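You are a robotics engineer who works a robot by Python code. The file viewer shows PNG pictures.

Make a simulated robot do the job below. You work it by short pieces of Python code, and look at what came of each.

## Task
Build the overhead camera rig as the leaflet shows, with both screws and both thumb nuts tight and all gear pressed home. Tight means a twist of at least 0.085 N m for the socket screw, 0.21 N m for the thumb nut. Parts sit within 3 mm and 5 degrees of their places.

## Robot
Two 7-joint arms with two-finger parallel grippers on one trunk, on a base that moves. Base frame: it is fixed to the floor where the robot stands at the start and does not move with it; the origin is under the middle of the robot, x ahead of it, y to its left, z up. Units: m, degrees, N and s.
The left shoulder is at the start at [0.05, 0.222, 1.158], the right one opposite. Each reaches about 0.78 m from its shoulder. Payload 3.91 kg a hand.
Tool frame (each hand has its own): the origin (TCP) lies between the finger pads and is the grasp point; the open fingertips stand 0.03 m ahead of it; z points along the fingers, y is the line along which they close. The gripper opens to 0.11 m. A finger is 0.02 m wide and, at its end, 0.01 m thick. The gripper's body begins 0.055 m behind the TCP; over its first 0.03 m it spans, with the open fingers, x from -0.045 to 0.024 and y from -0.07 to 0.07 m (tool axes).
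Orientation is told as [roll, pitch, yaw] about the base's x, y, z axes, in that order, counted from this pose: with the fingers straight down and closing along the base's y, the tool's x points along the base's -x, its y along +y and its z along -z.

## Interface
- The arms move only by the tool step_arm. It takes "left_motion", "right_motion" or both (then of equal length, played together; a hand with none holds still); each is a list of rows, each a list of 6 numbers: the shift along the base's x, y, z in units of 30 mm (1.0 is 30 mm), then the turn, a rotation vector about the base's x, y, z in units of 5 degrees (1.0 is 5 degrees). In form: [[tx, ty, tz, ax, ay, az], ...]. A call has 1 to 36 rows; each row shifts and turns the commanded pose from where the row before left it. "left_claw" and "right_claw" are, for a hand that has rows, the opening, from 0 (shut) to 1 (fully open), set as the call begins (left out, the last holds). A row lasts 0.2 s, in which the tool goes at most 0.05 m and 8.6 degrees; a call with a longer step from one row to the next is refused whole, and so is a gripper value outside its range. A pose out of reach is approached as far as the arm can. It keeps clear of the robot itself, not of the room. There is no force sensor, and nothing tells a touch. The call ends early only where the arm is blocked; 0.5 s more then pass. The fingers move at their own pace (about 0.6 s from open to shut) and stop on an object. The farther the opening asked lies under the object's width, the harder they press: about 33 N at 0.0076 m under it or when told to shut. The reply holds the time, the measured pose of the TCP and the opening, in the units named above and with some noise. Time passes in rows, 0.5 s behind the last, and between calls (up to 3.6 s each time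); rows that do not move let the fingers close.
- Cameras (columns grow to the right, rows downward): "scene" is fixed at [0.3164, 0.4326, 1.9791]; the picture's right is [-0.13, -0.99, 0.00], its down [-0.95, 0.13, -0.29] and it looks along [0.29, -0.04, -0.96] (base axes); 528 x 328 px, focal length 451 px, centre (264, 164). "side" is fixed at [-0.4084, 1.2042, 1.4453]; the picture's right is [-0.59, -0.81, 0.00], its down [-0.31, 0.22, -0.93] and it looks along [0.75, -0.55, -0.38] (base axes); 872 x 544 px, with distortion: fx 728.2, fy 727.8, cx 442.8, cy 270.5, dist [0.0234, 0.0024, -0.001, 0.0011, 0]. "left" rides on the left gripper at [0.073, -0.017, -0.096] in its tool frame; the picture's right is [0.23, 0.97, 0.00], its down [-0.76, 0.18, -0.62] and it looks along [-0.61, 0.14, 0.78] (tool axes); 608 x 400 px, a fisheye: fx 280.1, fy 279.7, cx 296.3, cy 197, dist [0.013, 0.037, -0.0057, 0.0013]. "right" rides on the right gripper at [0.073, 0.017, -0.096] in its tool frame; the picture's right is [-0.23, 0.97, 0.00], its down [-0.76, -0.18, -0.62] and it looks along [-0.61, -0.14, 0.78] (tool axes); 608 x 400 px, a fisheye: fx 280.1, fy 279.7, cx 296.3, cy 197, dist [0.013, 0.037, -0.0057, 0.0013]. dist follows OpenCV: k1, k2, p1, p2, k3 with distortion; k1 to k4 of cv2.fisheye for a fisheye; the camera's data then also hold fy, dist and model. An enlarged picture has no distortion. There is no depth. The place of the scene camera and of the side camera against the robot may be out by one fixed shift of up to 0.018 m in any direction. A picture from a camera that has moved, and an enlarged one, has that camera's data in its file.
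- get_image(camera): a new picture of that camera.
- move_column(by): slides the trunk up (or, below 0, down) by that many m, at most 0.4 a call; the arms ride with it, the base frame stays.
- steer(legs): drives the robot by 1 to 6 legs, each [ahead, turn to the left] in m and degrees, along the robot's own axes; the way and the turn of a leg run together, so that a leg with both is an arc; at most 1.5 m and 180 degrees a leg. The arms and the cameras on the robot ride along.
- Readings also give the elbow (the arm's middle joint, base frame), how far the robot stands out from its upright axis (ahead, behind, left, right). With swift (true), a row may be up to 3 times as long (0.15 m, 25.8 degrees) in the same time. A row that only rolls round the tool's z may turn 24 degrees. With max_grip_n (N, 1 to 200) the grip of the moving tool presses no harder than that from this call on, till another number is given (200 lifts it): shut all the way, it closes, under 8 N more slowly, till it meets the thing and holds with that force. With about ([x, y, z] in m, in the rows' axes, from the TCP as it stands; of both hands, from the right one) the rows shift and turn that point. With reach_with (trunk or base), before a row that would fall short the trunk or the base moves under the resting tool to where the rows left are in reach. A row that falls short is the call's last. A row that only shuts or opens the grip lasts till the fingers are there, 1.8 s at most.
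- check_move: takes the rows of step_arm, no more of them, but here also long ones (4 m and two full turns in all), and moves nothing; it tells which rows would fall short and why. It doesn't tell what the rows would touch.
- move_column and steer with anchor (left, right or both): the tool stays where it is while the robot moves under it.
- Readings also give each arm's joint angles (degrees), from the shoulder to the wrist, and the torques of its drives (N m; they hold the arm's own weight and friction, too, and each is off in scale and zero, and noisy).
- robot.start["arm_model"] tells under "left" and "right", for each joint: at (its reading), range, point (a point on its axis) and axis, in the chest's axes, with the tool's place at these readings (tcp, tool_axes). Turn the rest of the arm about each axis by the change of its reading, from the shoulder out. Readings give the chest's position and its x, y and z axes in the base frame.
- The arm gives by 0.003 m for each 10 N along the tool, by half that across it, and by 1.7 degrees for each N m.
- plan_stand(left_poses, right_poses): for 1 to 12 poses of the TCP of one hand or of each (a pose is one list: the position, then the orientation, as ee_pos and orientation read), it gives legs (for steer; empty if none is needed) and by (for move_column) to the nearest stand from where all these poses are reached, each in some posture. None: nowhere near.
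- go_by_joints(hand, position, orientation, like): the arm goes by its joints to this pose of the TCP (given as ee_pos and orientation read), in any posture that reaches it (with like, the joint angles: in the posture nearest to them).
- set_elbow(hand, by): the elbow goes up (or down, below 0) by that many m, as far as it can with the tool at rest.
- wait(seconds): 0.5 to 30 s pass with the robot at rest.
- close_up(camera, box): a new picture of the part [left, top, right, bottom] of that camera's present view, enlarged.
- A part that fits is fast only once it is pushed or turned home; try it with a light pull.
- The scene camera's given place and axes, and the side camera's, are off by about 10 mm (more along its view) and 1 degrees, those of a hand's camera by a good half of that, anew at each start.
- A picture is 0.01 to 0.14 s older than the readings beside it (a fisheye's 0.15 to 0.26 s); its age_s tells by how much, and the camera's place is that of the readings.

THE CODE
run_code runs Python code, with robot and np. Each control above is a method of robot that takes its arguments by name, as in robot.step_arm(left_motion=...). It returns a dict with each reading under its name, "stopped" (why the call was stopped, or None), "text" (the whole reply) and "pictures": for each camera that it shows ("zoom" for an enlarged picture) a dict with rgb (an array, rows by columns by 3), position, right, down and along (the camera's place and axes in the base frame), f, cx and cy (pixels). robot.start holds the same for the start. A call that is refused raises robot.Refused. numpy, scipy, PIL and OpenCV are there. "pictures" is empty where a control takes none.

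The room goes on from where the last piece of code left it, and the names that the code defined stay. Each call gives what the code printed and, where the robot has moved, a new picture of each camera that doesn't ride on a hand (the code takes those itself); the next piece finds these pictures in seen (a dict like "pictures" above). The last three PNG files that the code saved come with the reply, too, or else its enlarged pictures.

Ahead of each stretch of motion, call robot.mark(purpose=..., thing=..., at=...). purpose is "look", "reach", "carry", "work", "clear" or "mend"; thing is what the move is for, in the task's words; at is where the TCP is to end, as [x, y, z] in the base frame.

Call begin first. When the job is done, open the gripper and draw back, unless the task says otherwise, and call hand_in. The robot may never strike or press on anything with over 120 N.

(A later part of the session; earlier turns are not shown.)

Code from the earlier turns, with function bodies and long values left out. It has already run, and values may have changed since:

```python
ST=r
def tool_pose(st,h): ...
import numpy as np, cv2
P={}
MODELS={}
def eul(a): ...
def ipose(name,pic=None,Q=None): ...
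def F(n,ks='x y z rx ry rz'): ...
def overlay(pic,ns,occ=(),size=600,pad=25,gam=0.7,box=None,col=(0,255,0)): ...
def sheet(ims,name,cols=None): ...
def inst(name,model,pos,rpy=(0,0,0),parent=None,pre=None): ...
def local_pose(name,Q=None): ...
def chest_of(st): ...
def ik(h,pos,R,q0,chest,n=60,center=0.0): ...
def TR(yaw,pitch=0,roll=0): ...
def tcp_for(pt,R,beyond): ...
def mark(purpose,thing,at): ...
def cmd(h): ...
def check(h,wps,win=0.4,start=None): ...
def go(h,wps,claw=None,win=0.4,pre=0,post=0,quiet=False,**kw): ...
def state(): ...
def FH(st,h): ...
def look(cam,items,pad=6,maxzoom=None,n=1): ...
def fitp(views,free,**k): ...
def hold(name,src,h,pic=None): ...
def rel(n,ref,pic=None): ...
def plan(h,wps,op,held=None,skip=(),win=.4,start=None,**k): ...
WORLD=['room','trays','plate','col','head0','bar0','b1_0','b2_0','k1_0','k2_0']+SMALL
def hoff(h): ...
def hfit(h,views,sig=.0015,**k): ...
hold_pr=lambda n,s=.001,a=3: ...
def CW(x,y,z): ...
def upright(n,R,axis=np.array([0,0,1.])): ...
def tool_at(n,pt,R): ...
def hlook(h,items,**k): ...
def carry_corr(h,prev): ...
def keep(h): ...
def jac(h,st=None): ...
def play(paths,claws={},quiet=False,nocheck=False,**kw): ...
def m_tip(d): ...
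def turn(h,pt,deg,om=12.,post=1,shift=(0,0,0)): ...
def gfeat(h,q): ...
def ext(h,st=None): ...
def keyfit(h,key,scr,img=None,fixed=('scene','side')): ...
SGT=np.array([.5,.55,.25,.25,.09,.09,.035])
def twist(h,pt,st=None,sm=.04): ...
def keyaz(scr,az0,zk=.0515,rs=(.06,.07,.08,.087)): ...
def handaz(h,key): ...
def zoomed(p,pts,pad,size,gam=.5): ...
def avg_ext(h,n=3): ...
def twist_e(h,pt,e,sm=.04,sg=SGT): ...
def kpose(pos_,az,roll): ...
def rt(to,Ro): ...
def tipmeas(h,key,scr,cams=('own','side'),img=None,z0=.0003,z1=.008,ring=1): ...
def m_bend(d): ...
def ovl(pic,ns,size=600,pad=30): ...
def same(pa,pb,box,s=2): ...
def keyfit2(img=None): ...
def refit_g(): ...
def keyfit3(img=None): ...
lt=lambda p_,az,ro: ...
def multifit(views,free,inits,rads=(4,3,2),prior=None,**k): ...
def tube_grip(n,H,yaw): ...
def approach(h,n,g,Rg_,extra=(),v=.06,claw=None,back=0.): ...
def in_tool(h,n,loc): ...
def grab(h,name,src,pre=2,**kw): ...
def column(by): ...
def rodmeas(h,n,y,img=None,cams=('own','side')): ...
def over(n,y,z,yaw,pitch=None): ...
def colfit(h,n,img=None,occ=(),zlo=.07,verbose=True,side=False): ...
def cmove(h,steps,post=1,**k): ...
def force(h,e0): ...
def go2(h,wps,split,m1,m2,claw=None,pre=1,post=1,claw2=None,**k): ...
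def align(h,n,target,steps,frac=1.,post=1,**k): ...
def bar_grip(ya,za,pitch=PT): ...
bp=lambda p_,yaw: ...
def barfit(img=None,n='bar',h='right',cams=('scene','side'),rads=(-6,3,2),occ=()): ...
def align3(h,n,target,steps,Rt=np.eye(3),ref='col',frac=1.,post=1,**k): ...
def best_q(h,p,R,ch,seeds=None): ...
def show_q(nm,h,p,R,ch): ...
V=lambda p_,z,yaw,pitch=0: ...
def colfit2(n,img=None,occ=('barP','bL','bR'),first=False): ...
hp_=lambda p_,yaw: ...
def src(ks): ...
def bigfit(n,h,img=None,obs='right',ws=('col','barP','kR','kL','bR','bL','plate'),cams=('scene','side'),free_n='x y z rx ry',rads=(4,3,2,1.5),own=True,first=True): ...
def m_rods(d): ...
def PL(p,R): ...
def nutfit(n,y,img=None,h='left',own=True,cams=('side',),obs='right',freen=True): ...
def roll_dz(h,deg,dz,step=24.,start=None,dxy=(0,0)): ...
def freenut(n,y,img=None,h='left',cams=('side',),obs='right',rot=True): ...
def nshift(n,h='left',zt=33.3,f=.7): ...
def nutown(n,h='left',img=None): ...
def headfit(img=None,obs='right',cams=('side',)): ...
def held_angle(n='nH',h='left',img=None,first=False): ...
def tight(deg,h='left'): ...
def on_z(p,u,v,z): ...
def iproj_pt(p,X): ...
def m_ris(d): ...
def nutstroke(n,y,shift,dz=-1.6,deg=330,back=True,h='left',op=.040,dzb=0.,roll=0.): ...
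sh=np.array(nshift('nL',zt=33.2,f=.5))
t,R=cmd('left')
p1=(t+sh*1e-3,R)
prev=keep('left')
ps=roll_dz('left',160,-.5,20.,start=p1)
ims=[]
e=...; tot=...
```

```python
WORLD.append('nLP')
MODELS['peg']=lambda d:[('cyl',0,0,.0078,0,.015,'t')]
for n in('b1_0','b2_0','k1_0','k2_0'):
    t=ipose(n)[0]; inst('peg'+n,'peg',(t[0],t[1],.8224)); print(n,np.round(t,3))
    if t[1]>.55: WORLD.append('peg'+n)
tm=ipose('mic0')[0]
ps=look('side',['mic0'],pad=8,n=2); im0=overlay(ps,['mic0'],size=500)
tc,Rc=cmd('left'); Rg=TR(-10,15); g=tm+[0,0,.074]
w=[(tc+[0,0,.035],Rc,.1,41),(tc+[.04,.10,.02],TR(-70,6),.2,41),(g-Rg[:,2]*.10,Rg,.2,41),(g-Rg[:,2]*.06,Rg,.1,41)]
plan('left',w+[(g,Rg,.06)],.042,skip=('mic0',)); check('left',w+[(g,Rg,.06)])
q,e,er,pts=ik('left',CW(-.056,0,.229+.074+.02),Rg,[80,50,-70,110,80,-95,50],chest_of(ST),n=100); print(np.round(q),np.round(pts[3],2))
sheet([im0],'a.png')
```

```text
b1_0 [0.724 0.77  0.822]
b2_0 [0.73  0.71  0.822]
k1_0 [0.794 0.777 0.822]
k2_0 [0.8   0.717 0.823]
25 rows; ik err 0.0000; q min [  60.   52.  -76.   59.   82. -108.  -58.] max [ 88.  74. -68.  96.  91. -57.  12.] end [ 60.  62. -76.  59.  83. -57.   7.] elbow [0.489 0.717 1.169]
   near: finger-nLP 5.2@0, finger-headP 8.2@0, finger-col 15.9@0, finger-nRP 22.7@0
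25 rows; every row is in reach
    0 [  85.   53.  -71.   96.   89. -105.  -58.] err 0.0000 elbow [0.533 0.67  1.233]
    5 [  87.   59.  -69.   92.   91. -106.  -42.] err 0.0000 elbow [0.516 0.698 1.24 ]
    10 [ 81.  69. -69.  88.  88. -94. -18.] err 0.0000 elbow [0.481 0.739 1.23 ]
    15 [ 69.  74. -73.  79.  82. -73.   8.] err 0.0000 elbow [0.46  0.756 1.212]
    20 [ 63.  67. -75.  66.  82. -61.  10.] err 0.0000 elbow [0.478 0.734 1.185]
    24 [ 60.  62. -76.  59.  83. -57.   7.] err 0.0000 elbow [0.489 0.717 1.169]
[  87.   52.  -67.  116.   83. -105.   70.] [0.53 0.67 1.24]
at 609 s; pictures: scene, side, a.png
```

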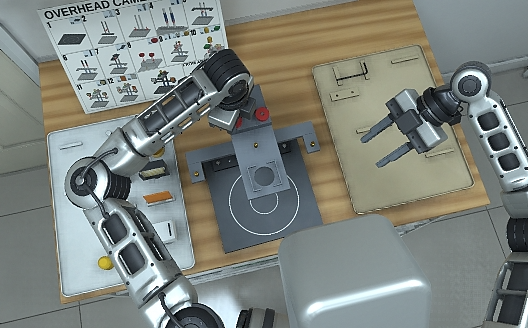

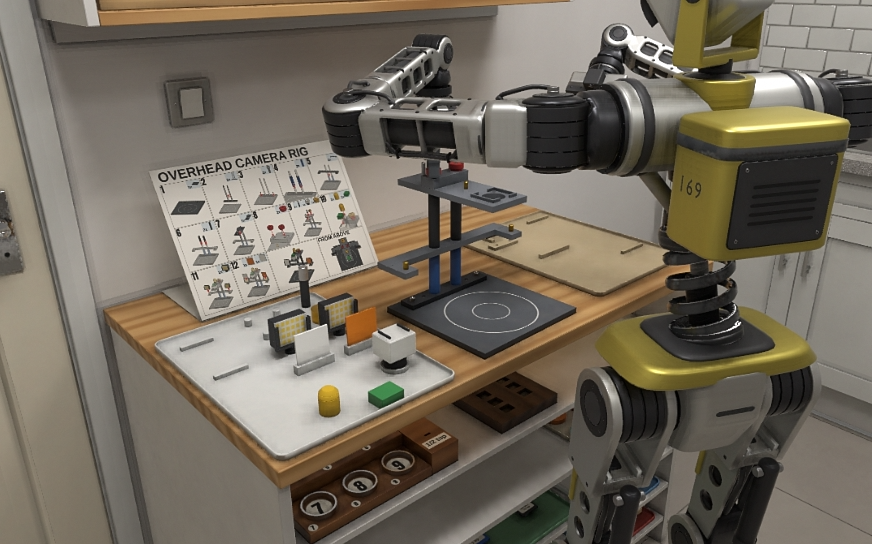

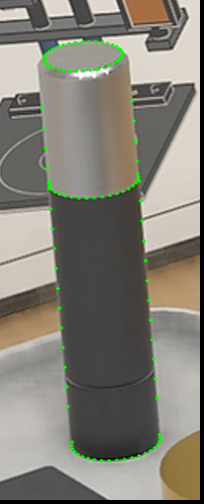

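```python
g=tcp_for(tm+[0,0,.064],Rg,.010)
w=[(tc+[0,0,.035],Rc,.1,41),(tc+[.04,.10,.02],TR(-70,6),.2,41),(g-Rg[:,2]*.10,Rg,.2,41),(g-Rg[:,2]*.06,Rg,.1,41)]
go2('left',w,4,('clear','thumb nut',w[0][0]),('reach','microphone',g),claw=.040,pre=1,post=2)
print('free baseline',np.round(ext('left'),2))
wp,im=approach('left','mic0',g,Rg,extra=['cw0'])
print(np.round(wp[0]-cmd('left')[0],4)); ims=[im]
inst('headP','head',(0,0,.217),parent='col'); headfit(ims,cams=('scene',)); sheet(ims,'a.png')
```

```text
t=614.3 left [0.7895, 0.6563, 0.9517] [0.2, -15.0, -9.8] op=0.0396 q=[64.2, 70.0, -74.0, 71.4, 81.2, -64.7, 12.0] tq=[10.29, 4.98, 5.21, 0.56, 0.0, 0.2, -0.03] chest=[0.1483, 0.3362, 1.2387]
   meas-cmd mm [ 0.84  0.6  -2.38] deg [ 0.19 -0.03  0.25]
free baseline [-0.1   0.48 -0.01  0.38 -0.04  0.04  0.08]
hand-cmd [-0.34  1.61 -2.37]
[ 0.0156 -0.0043 -0.0556]
head (array([  0.467 ,  -0.0119, 216.6593]), array([-0.0045, -0.0099, -0.0292]))
at 614 s; pictures: scene, side, a.png
```

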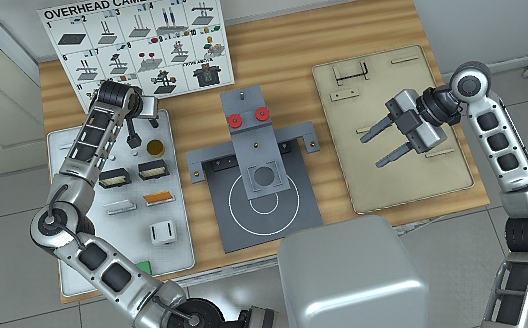

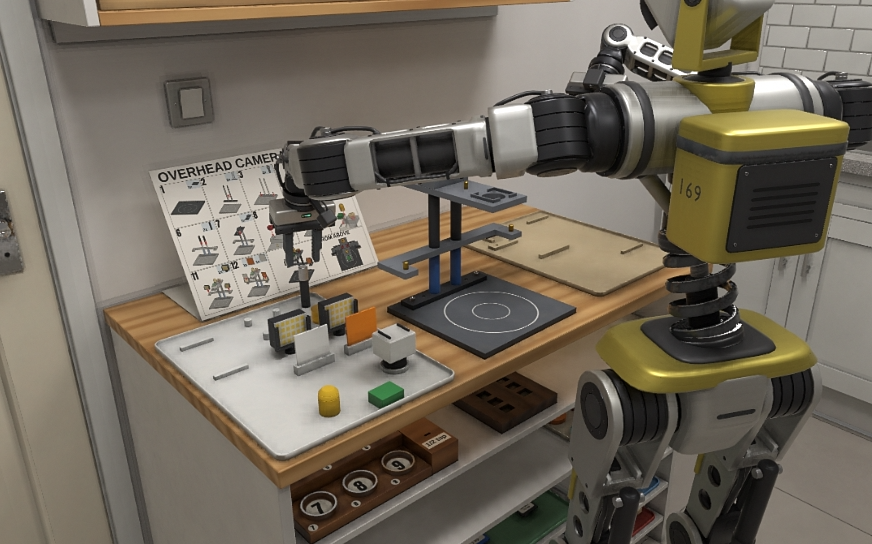

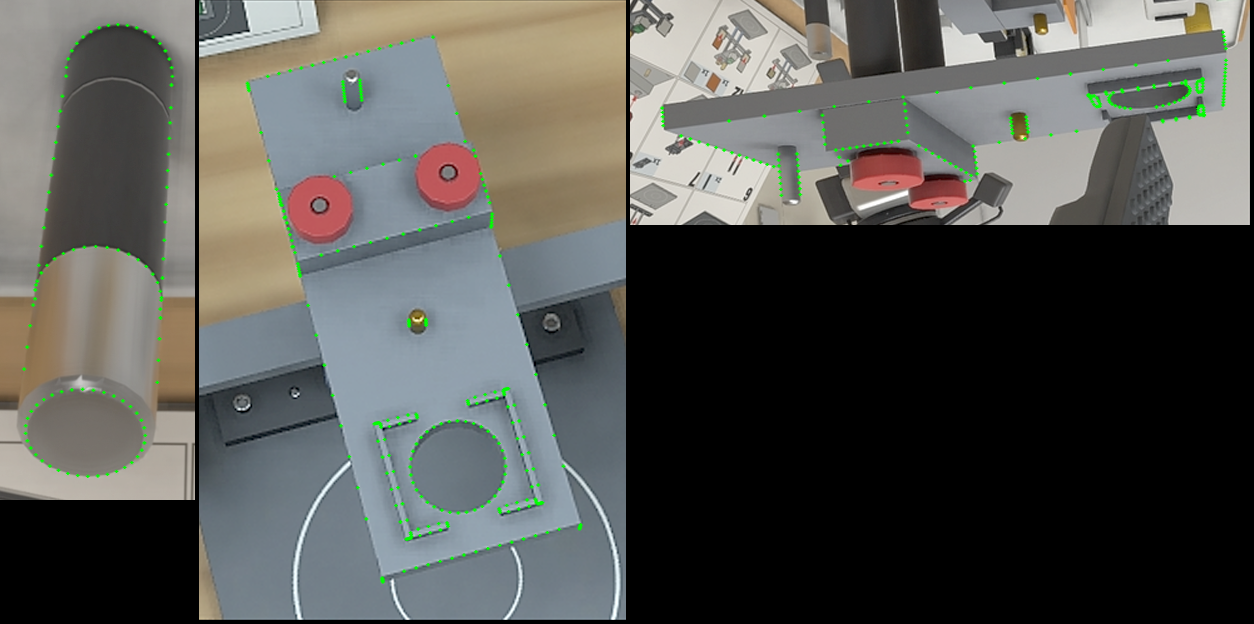

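```python
prev=keep('left'); go('left',[wp],claw=.030,post=2); carry_corr('left',prev)
S=state(); p=hlook('left',['mic0'],pad=30,n=2); hfit('left',[(p,['mic0'])],rads=(-6,3,2),verbose=False)
d=in_tool('left','mic0',(0,0,.064)); print(d)
sheet([overlay(p,['mic0'],size=600,pad=40)],'a.png')
```

```text
t=616.2 left [0.8044, 0.6489, 0.8966] [0.0, -14.9, -10.3] op=0.0292 q=[59.7, 62.5, -74.3, 60.7, 81.5, -58.6, 7.8] tq=[10.37, 4.82, 4.47, 0.08, -0.05, 0.26, -0.03] chest=[0.1483, 0.3362, 1.2387]
   meas-cmd mm [ 0.11 -2.49 -1.89] deg [ 0.07  0.12 -0.08]
hand-cmd [-0.75 -0.48 -1.42]
[ 0.1966  2.1327 10.9272]
at 616 s; pictures: scene, side, a.png
```

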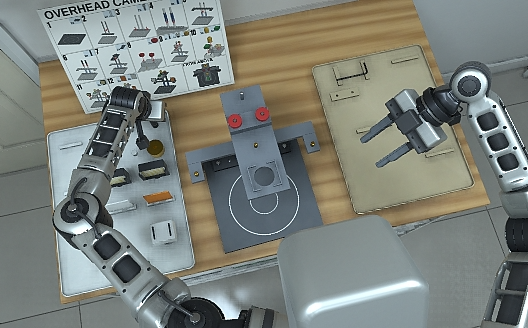

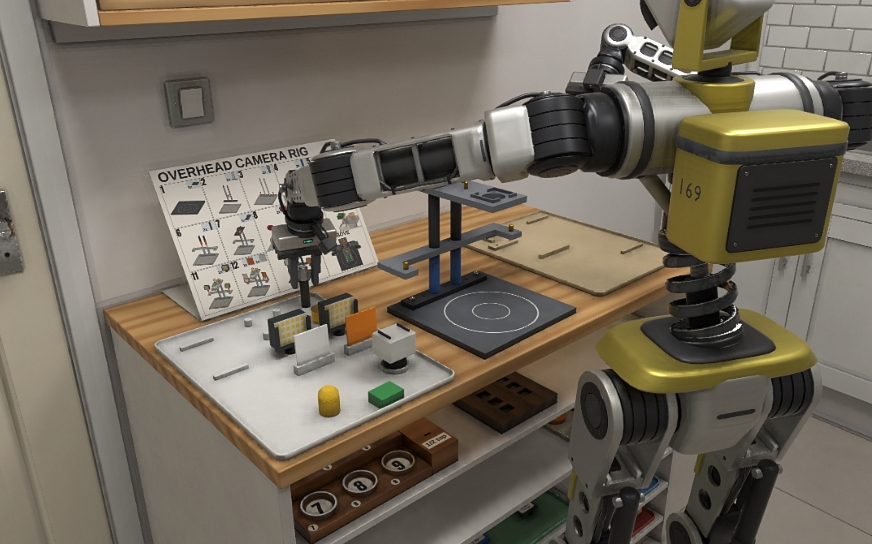

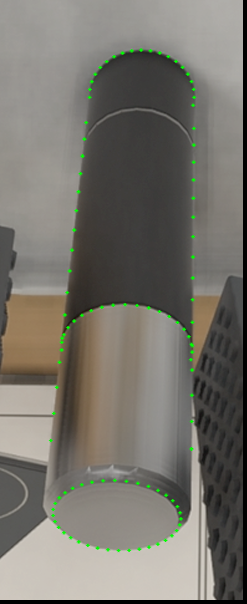

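```python
def grab2(h,name,src,d,f=.85,rows=1,**kw):
    """shift by the measured offset d (tool mm) while the fingers close"""
    tc,Rc=cmd(h); prev=keep(h); p1=(tc+Rc@np.array([d[0],d[1],0])*1e-3*f,Rc)
    play({h:[p1]+[p1]*rows},{h:0.},quiet=True,**kw); carry_corr(h,prev); hold(name,src,h); print('opening',ST[h+'_opening'])
    if src in WORLD: WORLD.remove(src)
grab2('left','mic','mic0',(0,d[1]))
S=state(); p=hlook('left',['mic'],pad=30,n=2)
fitp([(p,['mic'])],F('mic','x y z rx ry'),rads=(-6,3,2),prior=hold_pr('mic',.001,1)); print(local_pose('mic')[0]*1000, np.round(ipose('mic')[1][:,2],4))
sheet([overlay(p,['mic'],size=500,pad=60)],'a.png')
tc,Rc=cmd('left'); Rt=upright('mic',TR(-15,15)); top=tool_at('mic',CW(-.056,0,.229+.012+.005),Rt)-[0,.0005,0]
w=[(tc+[0,0,.03],Rc,.08,41),(tc+[-.02,-.01,.12],Rc,.2,41),(np.array([.70,.54,1.16]),Rt,.22,41),(top+[0,0.01,.022],Rt,.2,41),(top,Rt,.05,41)]
plan('left',w,.018,held='mic'); check('left',w)
```

```text
opening 0.0169
mic.x=16.59(0.13) mic.y=0.56(0.08) mic.z=72.04(0.31) mic.rx=-0.56(0.11) mic.ry=-0.01(0.19)
   left/mic n=66/70 mad=0.20
[16.5866  0.5636 72.0391] [-0.0018 -0.0092  1.    ]
18 rows; ik err 0.0000; q min [  60.   53.  -74.   61.   80. -105.    7.] max [ 88.  75. -64. 116.  86. -59.  65.] end [  87.   53.  -66.  116.   84. -103.   65.] elbow [0.531 0.675 1.235]
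   near: held-trays 6.1@0, held-headP 6.9@17, held-nLP 8.4@12, held-room 11.9@0, held-col 19.1@12
18 rows; every row is in reach
    0 [ 60.  63. -74.  61.  82. -59.   7.] err 0.0000 elbow [0.486 0.722 1.167]
    3 [ 66.  68. -73.  70.  81. -67.  11.] err 0.0000 elbow [0.475 0.741 1.191]
    6 [ 74.  74. -69.  88.  80. -82.  21.] err 0.0000 elbow [0.458 0.76  1.219]
    9 [ 84.  72. -64. 102.  84. -97.  33.] err 0.0000 elbow [0.468 0.752 1.235]
    12 [  87.   62.  -64.  113.   86. -103.   54.] err 0.0000 elbow [0.507 0.711 1.24 ]
    15 [  88.   54.  -66.  116.   85. -104.   65.] err 0.0000 elbow [0.53  0.677 1.239]
    17 [  87.   53.  -66.  116.   84. -103.   65.] err 0.0000 elbow [0.531 0.675 1.235]
at 617 s; pictures: scene, side, a.png
```

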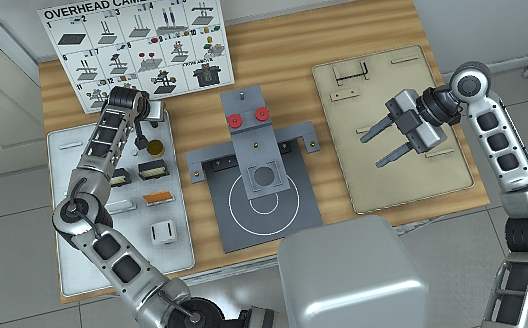

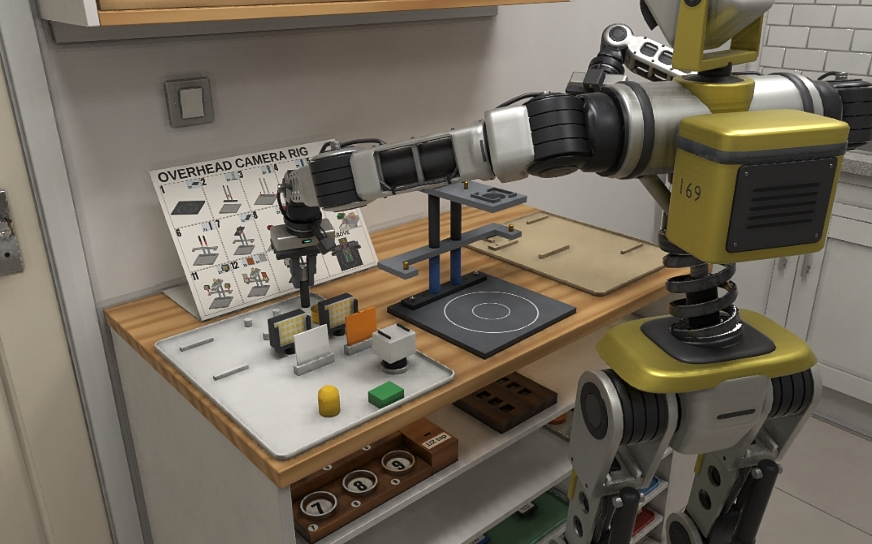

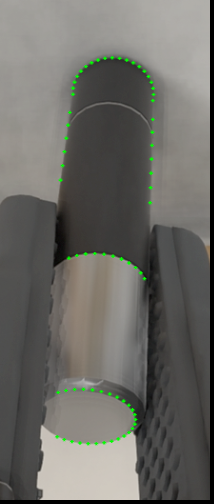

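```python
w=[(tc+[0,0,.03],Rc,.08,41),(tc+[-.03,-.01,.12],Rc,.2,41),(np.array([.645,.54,1.165]),Rt,.22,41),(top+[-.002,0.01,.022],Rt,.2,41),(top,Rt,.05,41)]
plan('left',w,.018,held='mic')
mark('carry','microphone',top-[0,0,.017])
go('left',w,post=2)
WS=['col','barP','kR','kL','bR','bL','plate','headP']
def placefit(n,tgt,img=None,h='left',own=True,cams=(),obs='right',fn='x y z rx ry',refs=('headP','nRP','nLP'),ext_=.025,sp=(.0005,1.),zr=(0,.02),rads=(3,2,1.5),first=True,size=620):
    """held part n against the rig; tgt: its place in the column frame (m)"""
    S=state(); occ=[x for x in WORLD if x not in('room','trays')]+[n]; refs=list(refs)
    if obs:
        p=look(obs,['headP','barP'],pad=8,n=2); fitp([(p,WS)],FH(S,obs),rads=(-6,3,2),occ=occ,verbose=False)
    pts=[n]+[CW(tgt[0]+x,tgt[1]+y,tgt[2]+z) for x in(-ext_,ext_) for y in(-ext_,ext_) for z in zr]
    views=[(look(c,pts,pad=6,n=2),[n]+refs) for c in tuple(cams)+((obs,) if obs else ())]
    pr={k:(P[k],.002) for k in FH(S,h)[:3]}
    if own:
        p=look(h,pts,pad=10,n=2); views.append((p,[n]+refs))
        if first: fitp([(p,[n])],F(n,fn),rads=(-5,3,2),occ=[n],prior=hold_pr(n,.001,1.5),verbose=False)
    fitp(views,FH(S,h)[:3],rads=(-7,4),occ=occ,prior=pr,verbose=False)
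    pr.update(hold_pr(n,*sp))
    fitp(views,FH(S,h)+F(n,fn),rads=rads,occ=occ,prior=pr,verbose=False)
    r,a=rel(n,'col'); r=r-np.array(tgt)*1000; tilt=np.degrees((ipose('col')[1].T@ipose(n)[1][:,2])[:2]); Rr=ipose('col')[1].T@ipose(n)[1]
    print(n,'rel place',np.round(r,2),'tilt',np.round(tilt,2),'yaw %.2f'%np.degrees(np.arctan2(Rr[1,0],Rr[0,0])),'hand-cmd',np.round(hoff(h)*1000,2),'in tool',np.round(local_pose(n)[0]*1000,2))
    if img is not None: img+=[overlay(p,ns,size=size,occ=occ,box=(0,0,p['rgb'].shape[1],p['rgb'].shape[0])) for p,ns in views]
    return r
TM=(-.056+.0005,0,.2287)
ims=[]; placefit('mic',TM,ims,refs=('headP',)); sheet(ims,'a.png')
```

```text
18 rows; ik err 0.0000; q min [  60.   53.  -74.   61.   80. -105.    7.] max [ 88.  80. -62. 117.  89. -59.  65.] end [  86.   53.  -66.  116.   83. -104.   65.] elbow [0.531 0.674 1.233]
   near: held-trays 6.2@0, held-headP 6.9@17, held-room 12.0@0
t=621.0 left [0.6238, 0.3935, 1.1496] [-0.4, -14.6, -14.8] op=0.0169 q=[84.9, 52.9, -65.4, 116.7, 82.6, -103.6, 65.5] tq=[10.71, -0.16, 5.21, -0.66, -0.1, 0.1, -0.09] chest=[0.1485, 0.335, 1.2433]
   meas-cmd mm [-1.59 -0.19 -0.86] deg [0.21 0.23 0.1 ]
mic rel place [-1.89  0.28 16.21] tilt [ 0.07 -0.01] yaw -12.70 hand-cmd [-1.3   0.52 -1.08] in tool [16.44  0.45 72.08]
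at 621 s; pictures: scene, side, a.png
```

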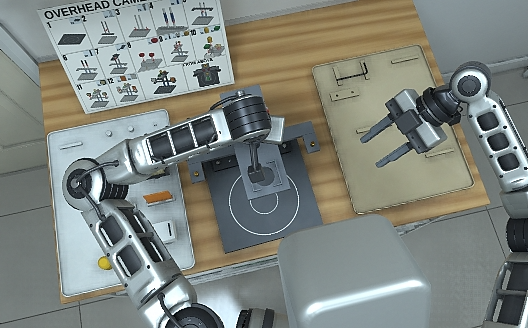

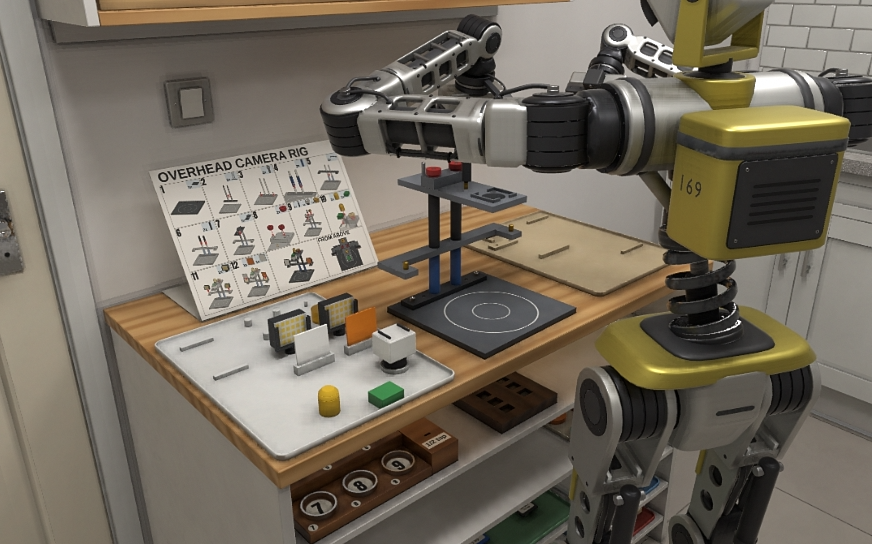

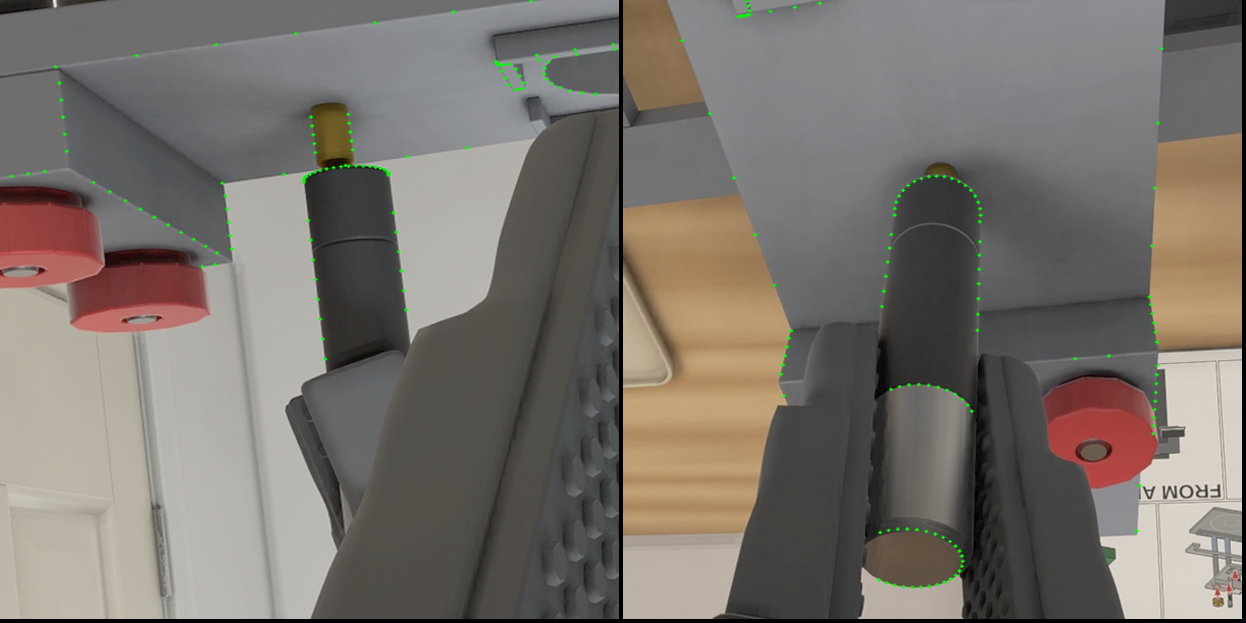

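```python
e_free=ext('left')
cmove('left',[((1.9,-.3,-2.2),.012),((1.9,-.3,-8.2),.012)],post=1)
print(force('left',e_free))
ims=[]; r=placefit('mic',TM,ims,refs=('headP',)); sheet(ims,'a.png')
```

```text
t=622.6 left [0.6262, 0.3926, 1.1441] [-0.5, -14.7, -14.8] op=0.0169 q=[84.1, 53.0, -65.7, 116.3, 81.8, -103.0, 64.9] tq=[10.18, 0.55, 5.04, -0.76, -0.71, 0.36, 0.0] chest=[0.1481, 0.335, 1.2433]
   meas-cmd mm [-1.12 -1.06  1.84] deg [0.09 0.16 0.07]
[ 3.5 -0.9 -1.6]
mic rel place [ 0.44 -0.07  8.99] tilt [ 0.19 -0.08] yaw -12.82 hand-cmd [-0.95  0.53  0.08] in tool [16.35  0.43 72.29]
at 623 s; pictures: scene, side, a.png
```

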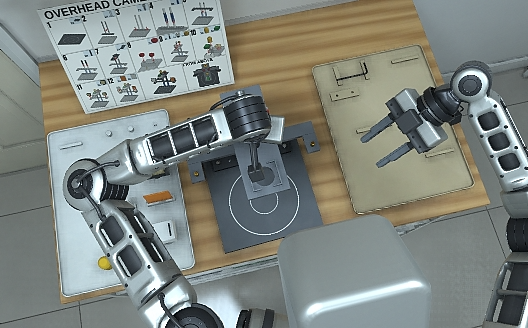

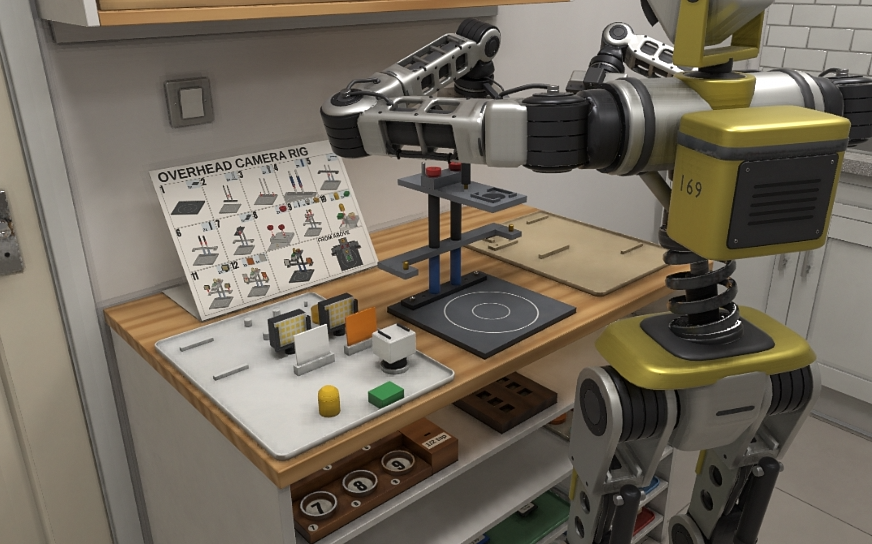

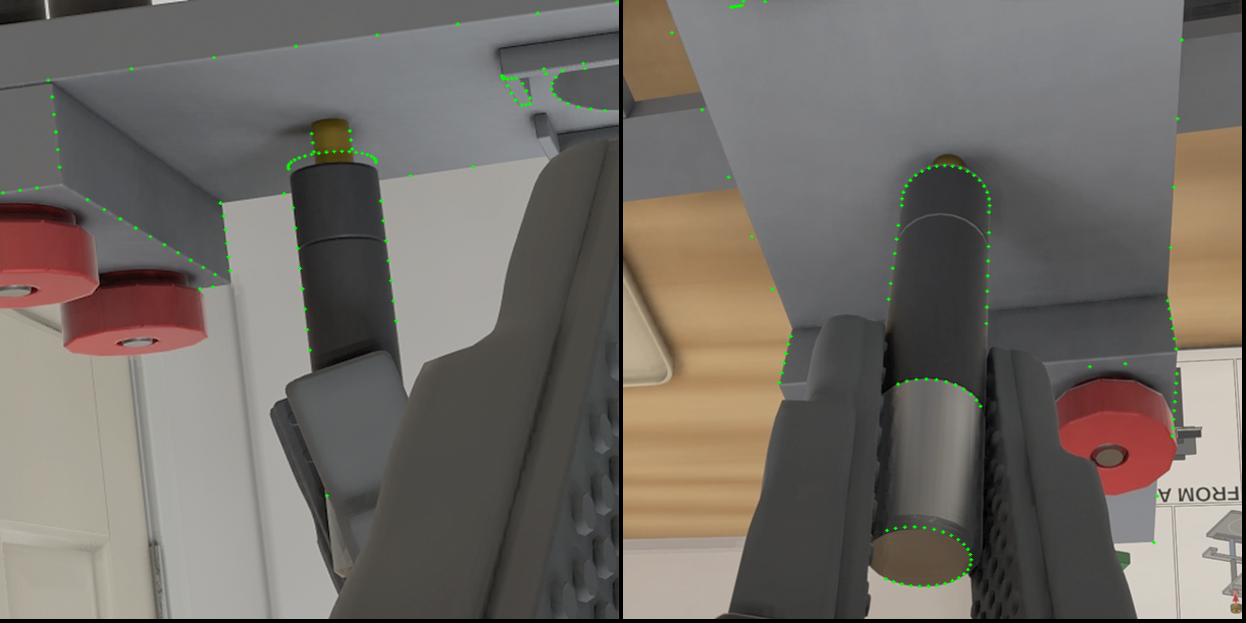

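```python
S=state(); P[FH(S,'left')[2]]+=.0022
def force_at(h,e0,pt,e=None):
    J=jac(h); t,_=tool_pose(ST,h); r=np.array(pt)-t; Sx=np.array([[0,-r[2],r[1]],[r[2],0,-r[0]],[-r[1],r[0],0]])
    A=(J[:3].T+J[3:].T@Sx)/SGT[:,None]; return np.round(np.linalg.lstsq(A,((ext(h) if e is None else e)-e0)/SGT,rcond=None)[0]@ipose('col')[1],1)
print(force_at('left',e_free,ipose('mic')[0]), np.round(ext('left')-e_free,2))
ims=[]; r=placefit('mic',TM,ims,refs=('headP',))
pts=[CW(-.056+x,y,.229+z) for x in(-.012,.012) for y in(-.012,.012) for z in(0,.025)]
for c in('right','left','side'):
    p=look(c,pts,pad=4,n=3); ims.append(overlay(p,['mic','headP'],size=620,occ=('mic',),box=(0,0,p['rgb'].shape[1],p['rgb'].shape[0])))
sheet(ims[2:],'a.png')
```

```text
[ 2.7 -1.2 -2.1] [-0.58  0.65 -0.21 -0.2  -0.61  0.26  0.09]
mic rel place [ 0.42 -0.28 11.31] tilt [ 0.2  -0.04] yaw -12.74 hand-cmd [-0.87  0.37  2.33] in tool [16.39  0.39 72.2 ]
at 623 s; pictures: a.png
```

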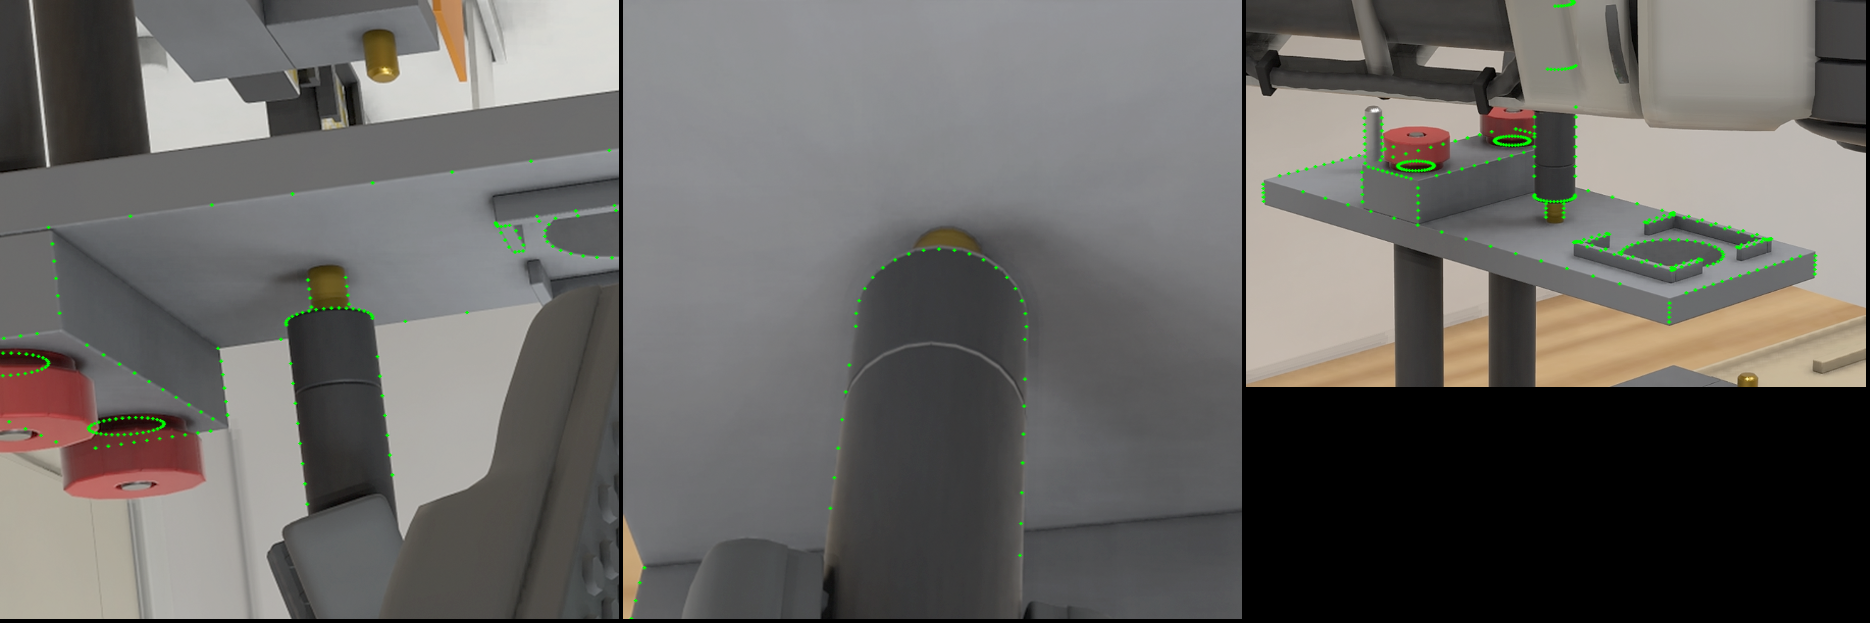

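```python
cmove('left',[((-1.2,.6,-1.0),.006)],post=1)
ims=[]; P[FH(state(),'left')[2]]-=.0015; r=placefit('mic',TM,ims,refs=('headP',),cams=('side',)); sheet(ims,'a.png')
print(force_at('left',e_free,ipose('mic')[0]))
```

```text
t=623.9 left [0.6246, 0.3945, 1.142] [-0.5, -15.3, -14.7] op=0.0169 q=[83.8, 53.5, -65.6, 117.3, 81.4, -102.5, 65.3] tq=[10.09, 0.2, 4.78, -0.23, 0.03, -0.22, -0.08] chest=[0.1486, 0.3349, 1.2433]
   meas-cmd mm [-1.44  0.42  0.74] deg [-0.07 -0.42  0.17]
mic rel place [-0.11  0.34  9.3 ] tilt [-0.38  0.3 ] yaw -12.72 hand-cmd [-0.94  0.76  1.26] in tool [16.38  0.42 72.17]
[-0.6  1.1 -0.8]
at 624 s; pictures: scene, side, a.png
```

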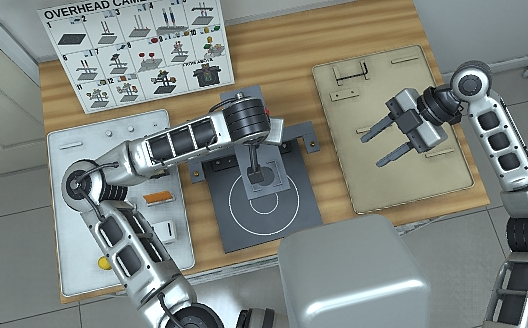

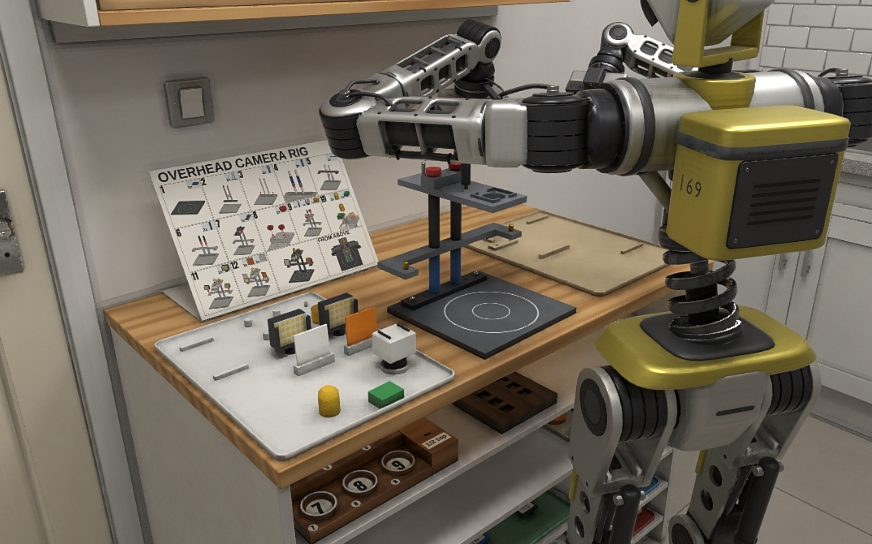

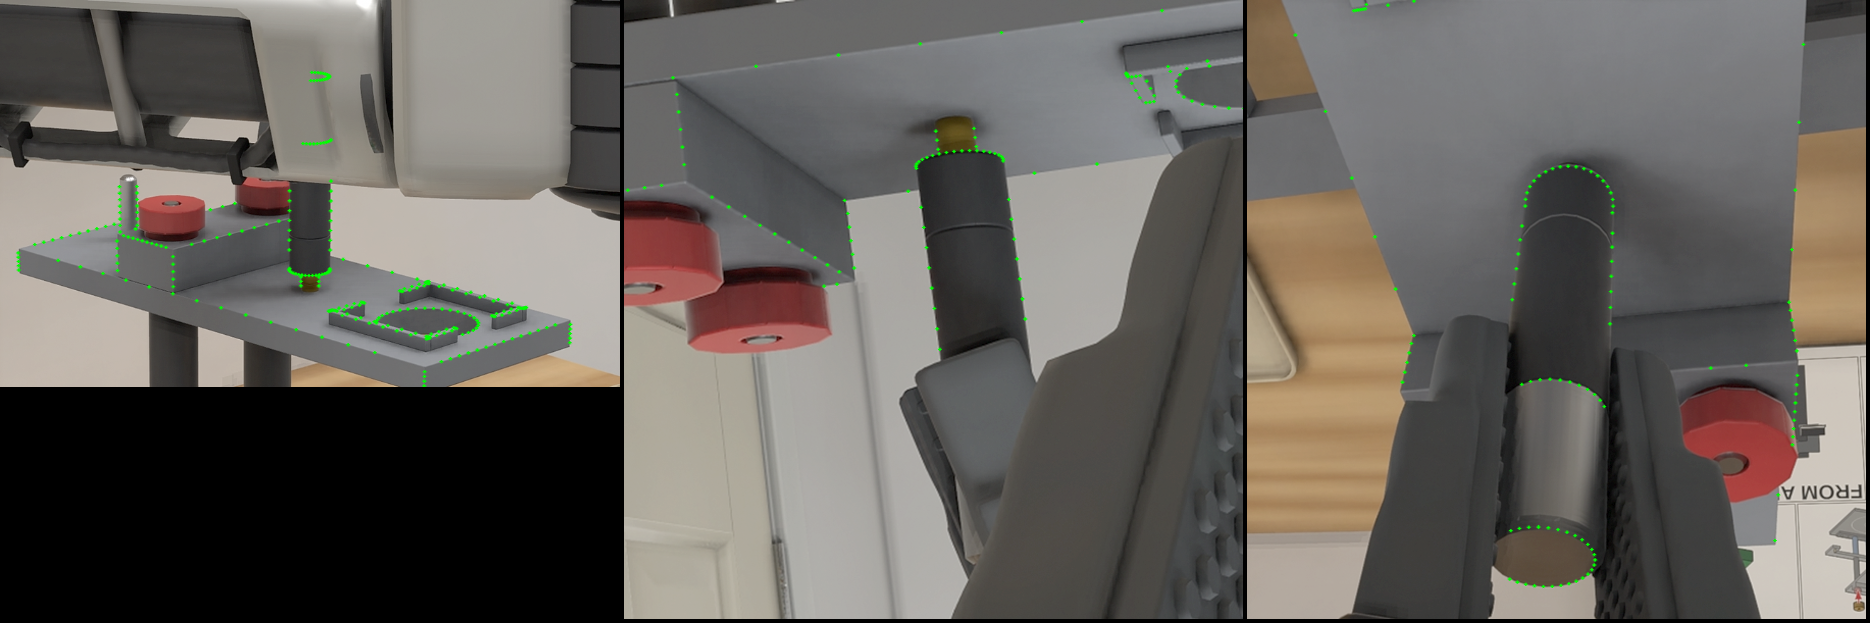

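```python
mark('work','microphone',cmd('left')[0]-[0,0,.012])
cmove('left',[((.2,-.3,-12.3),.015)],post=1)
P[FH(state(),'left')[2]]+=.003
ims=[]; r=placefit('mic',TM,ims,refs=('headP',),cams=('side',)); sheet(ims,'a.png')
print(force_at('left',e_free,ipose('mic')[0]))
```

```text
t=625.5 left [0.6255, 0.3926, 1.1338] [-0.2, -15.1, -14.8] op=0.0169 q=[82.7, 53.5, -66.2, 117.5, 80.2, -101.8, 65.4] tq=[8.13, -0.27, 3.37, -0.41, 0.31, -0.09, -0.03] chest=[0.1481, 0.3349, 1.2434]
   meas-cmd mm [-0.78 -1.21  4.84] deg [ 0.26 -0.3   0.15]
mic rel place [-0.1  -0.04  0.3 ] tilt [-0.11 -0.14] yaw -12.71 hand-cmd [-0.86  0.2   4.66] in tool [16.68  0.45 72.19]
[-0.6  0.1 -6. ]
at 626 s; pictures: scene, side, a.png
```

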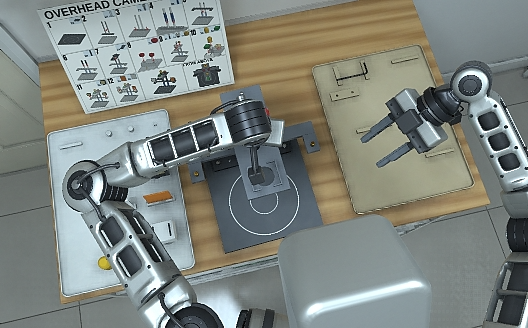

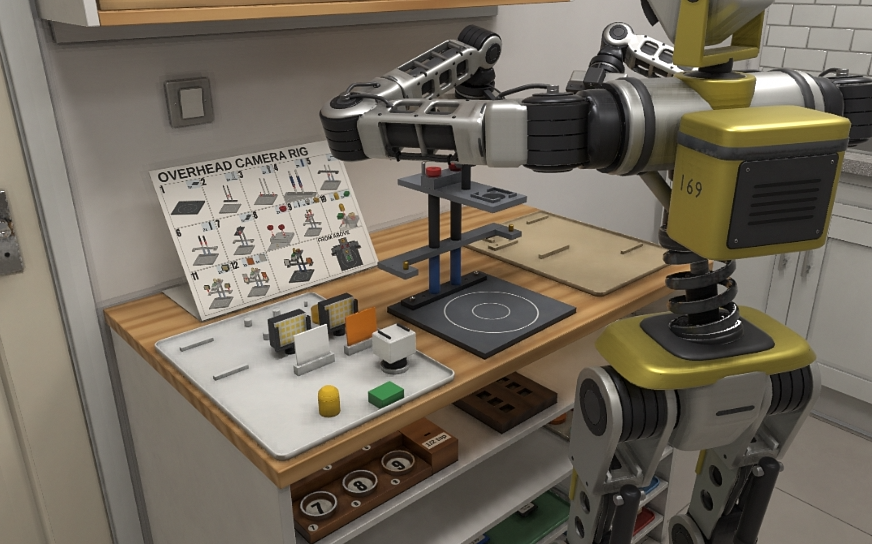

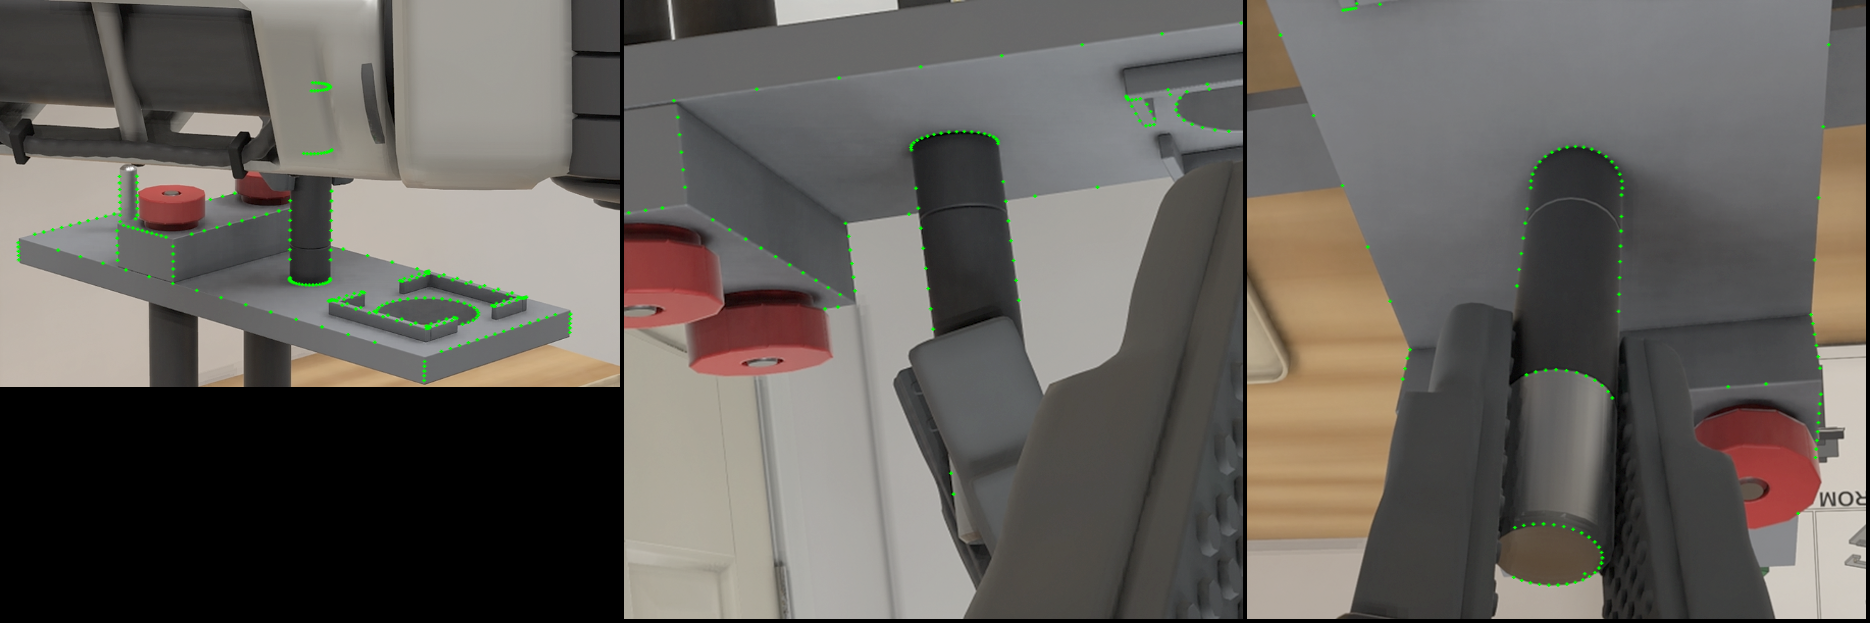

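```python
def gapview(n,tgt,cams=('right','side'),r=.014,z=(0,.02),size=600,ov=True):
    pts=[CW(tgt[0]+x,tgt[1]+y,tgt[2]+zz) for x in(-r,r) for y in(-r,r) for zz in z]; out=[]
    for c in cams:
        p=look(c,pts,pad=4,n=3); out.append(zoomed(p,pts,12,size,gam=.6))
    return out
im0=gapview('mic',TM)
cmove('left',[((0,0,-6),.015)],post=1)
P[FH(state(),'left')[2]]+=.006
ims=[]; r=placefit('mic',TM,ims,refs=('headP',),cams=('side',))
print(force_at('left',e_free,ipose('mic')[0])); sheet(im0+gapview('mic',TM),'a.png',cols=2)
```

```text
t=626.6 left [0.6252, 0.3925, 1.1336] [-0.1, -15.4, -14.7] op=0.0169 q=[82.6, 53.5, -66.2, 117.7, 79.9, -101.7, 65.6] tq=[4.17, -0.16, 0.22, 0.49, 1.06, -0.14, -0.01] chest=[0.1469, 0.3364, 1.2433]
   meas-cmd mm [-1.08 -1.31 10.64] deg [ 0.28 -0.61  0.28]
mic rel place [-0.08 -0.06  0.23] tilt [-0.24 -0.12] yaw -12.62 hand-cmd [-1.03  0.21 10.6 ] in tool [16.77  0.44 72.19]
[ -1.9  -0.4 -15.9]
at 627 s; pictures: scene, side, a.png
```

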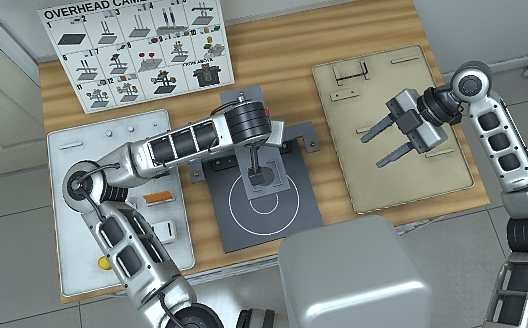

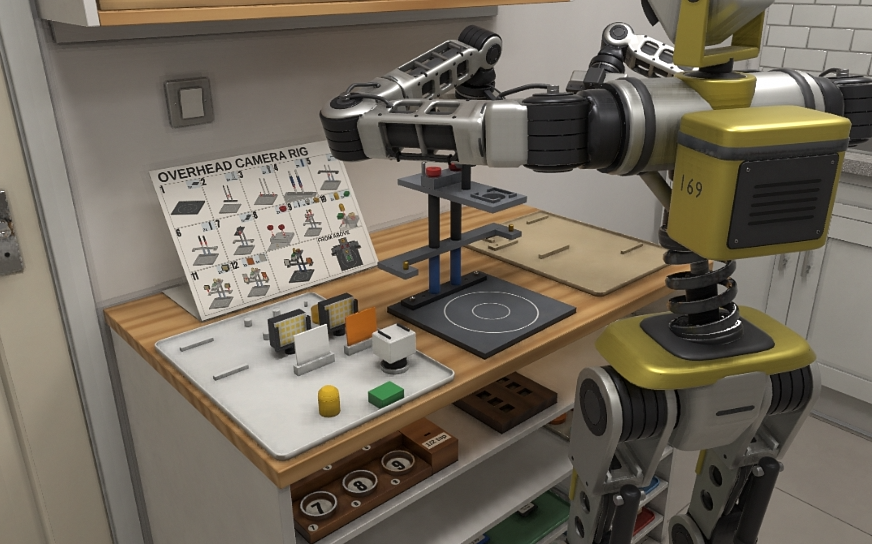

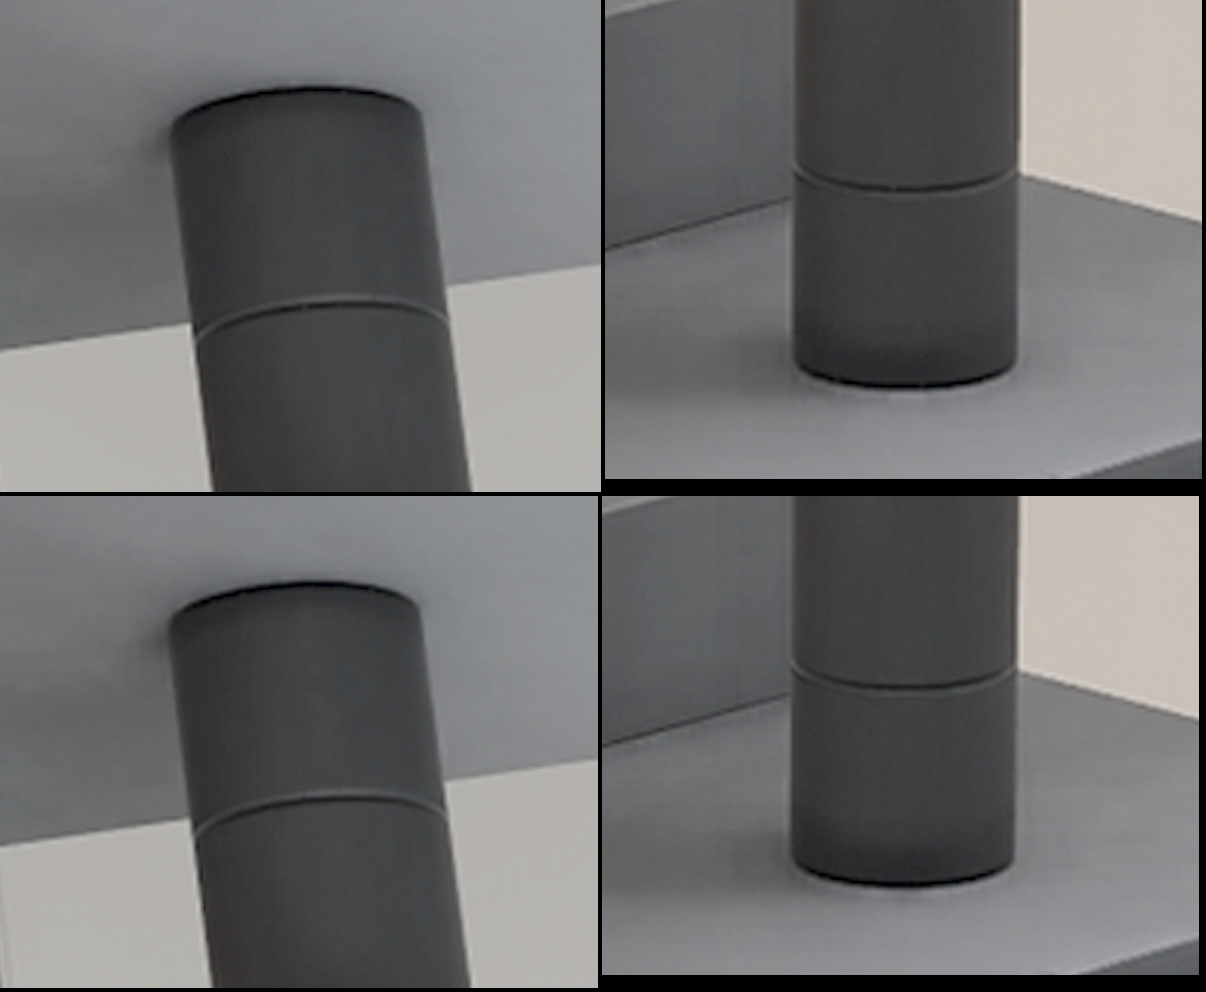

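```python
cmove('left',[((0,0,13.0),.02)],post=1)
P[FH(state(),'left')[2]]-=.013
ims=[]; r=placefit('mic',TM,ims,refs=('headP',),cams=('side',))
print(force_at('left',e_free,ipose('mic')[0])); sheet(im0+gapview('mic',TM),'a.png',cols=2)
```

```text
t=628.1 left [0.6256, 0.3927, 1.1339] [-0.3, -15.1, -14.8] op=0.0169 q=[82.7, 53.5, -66.0, 117.7, 80.3, -101.9, 65.5] tq=[12.1, 0.2, 6.4, -0.27, 0.11, -0.15, -0.04] chest=[0.1489, 0.3363, 1.2429]
   meas-cmd mm [-0.68 -1.11 -2.06] deg [ 0.17 -0.27  0.12]
mic rel place [-0.12  0.    0.39] tilt [ 0.04 -0.19] yaw -12.73 hand-cmd [-0.66  0.22 -2.31] in tool [16.81  0.47 72.1 ]
[-1.7  1.2  4.8]
at 628 s; pictures: scene, side, a.png
```

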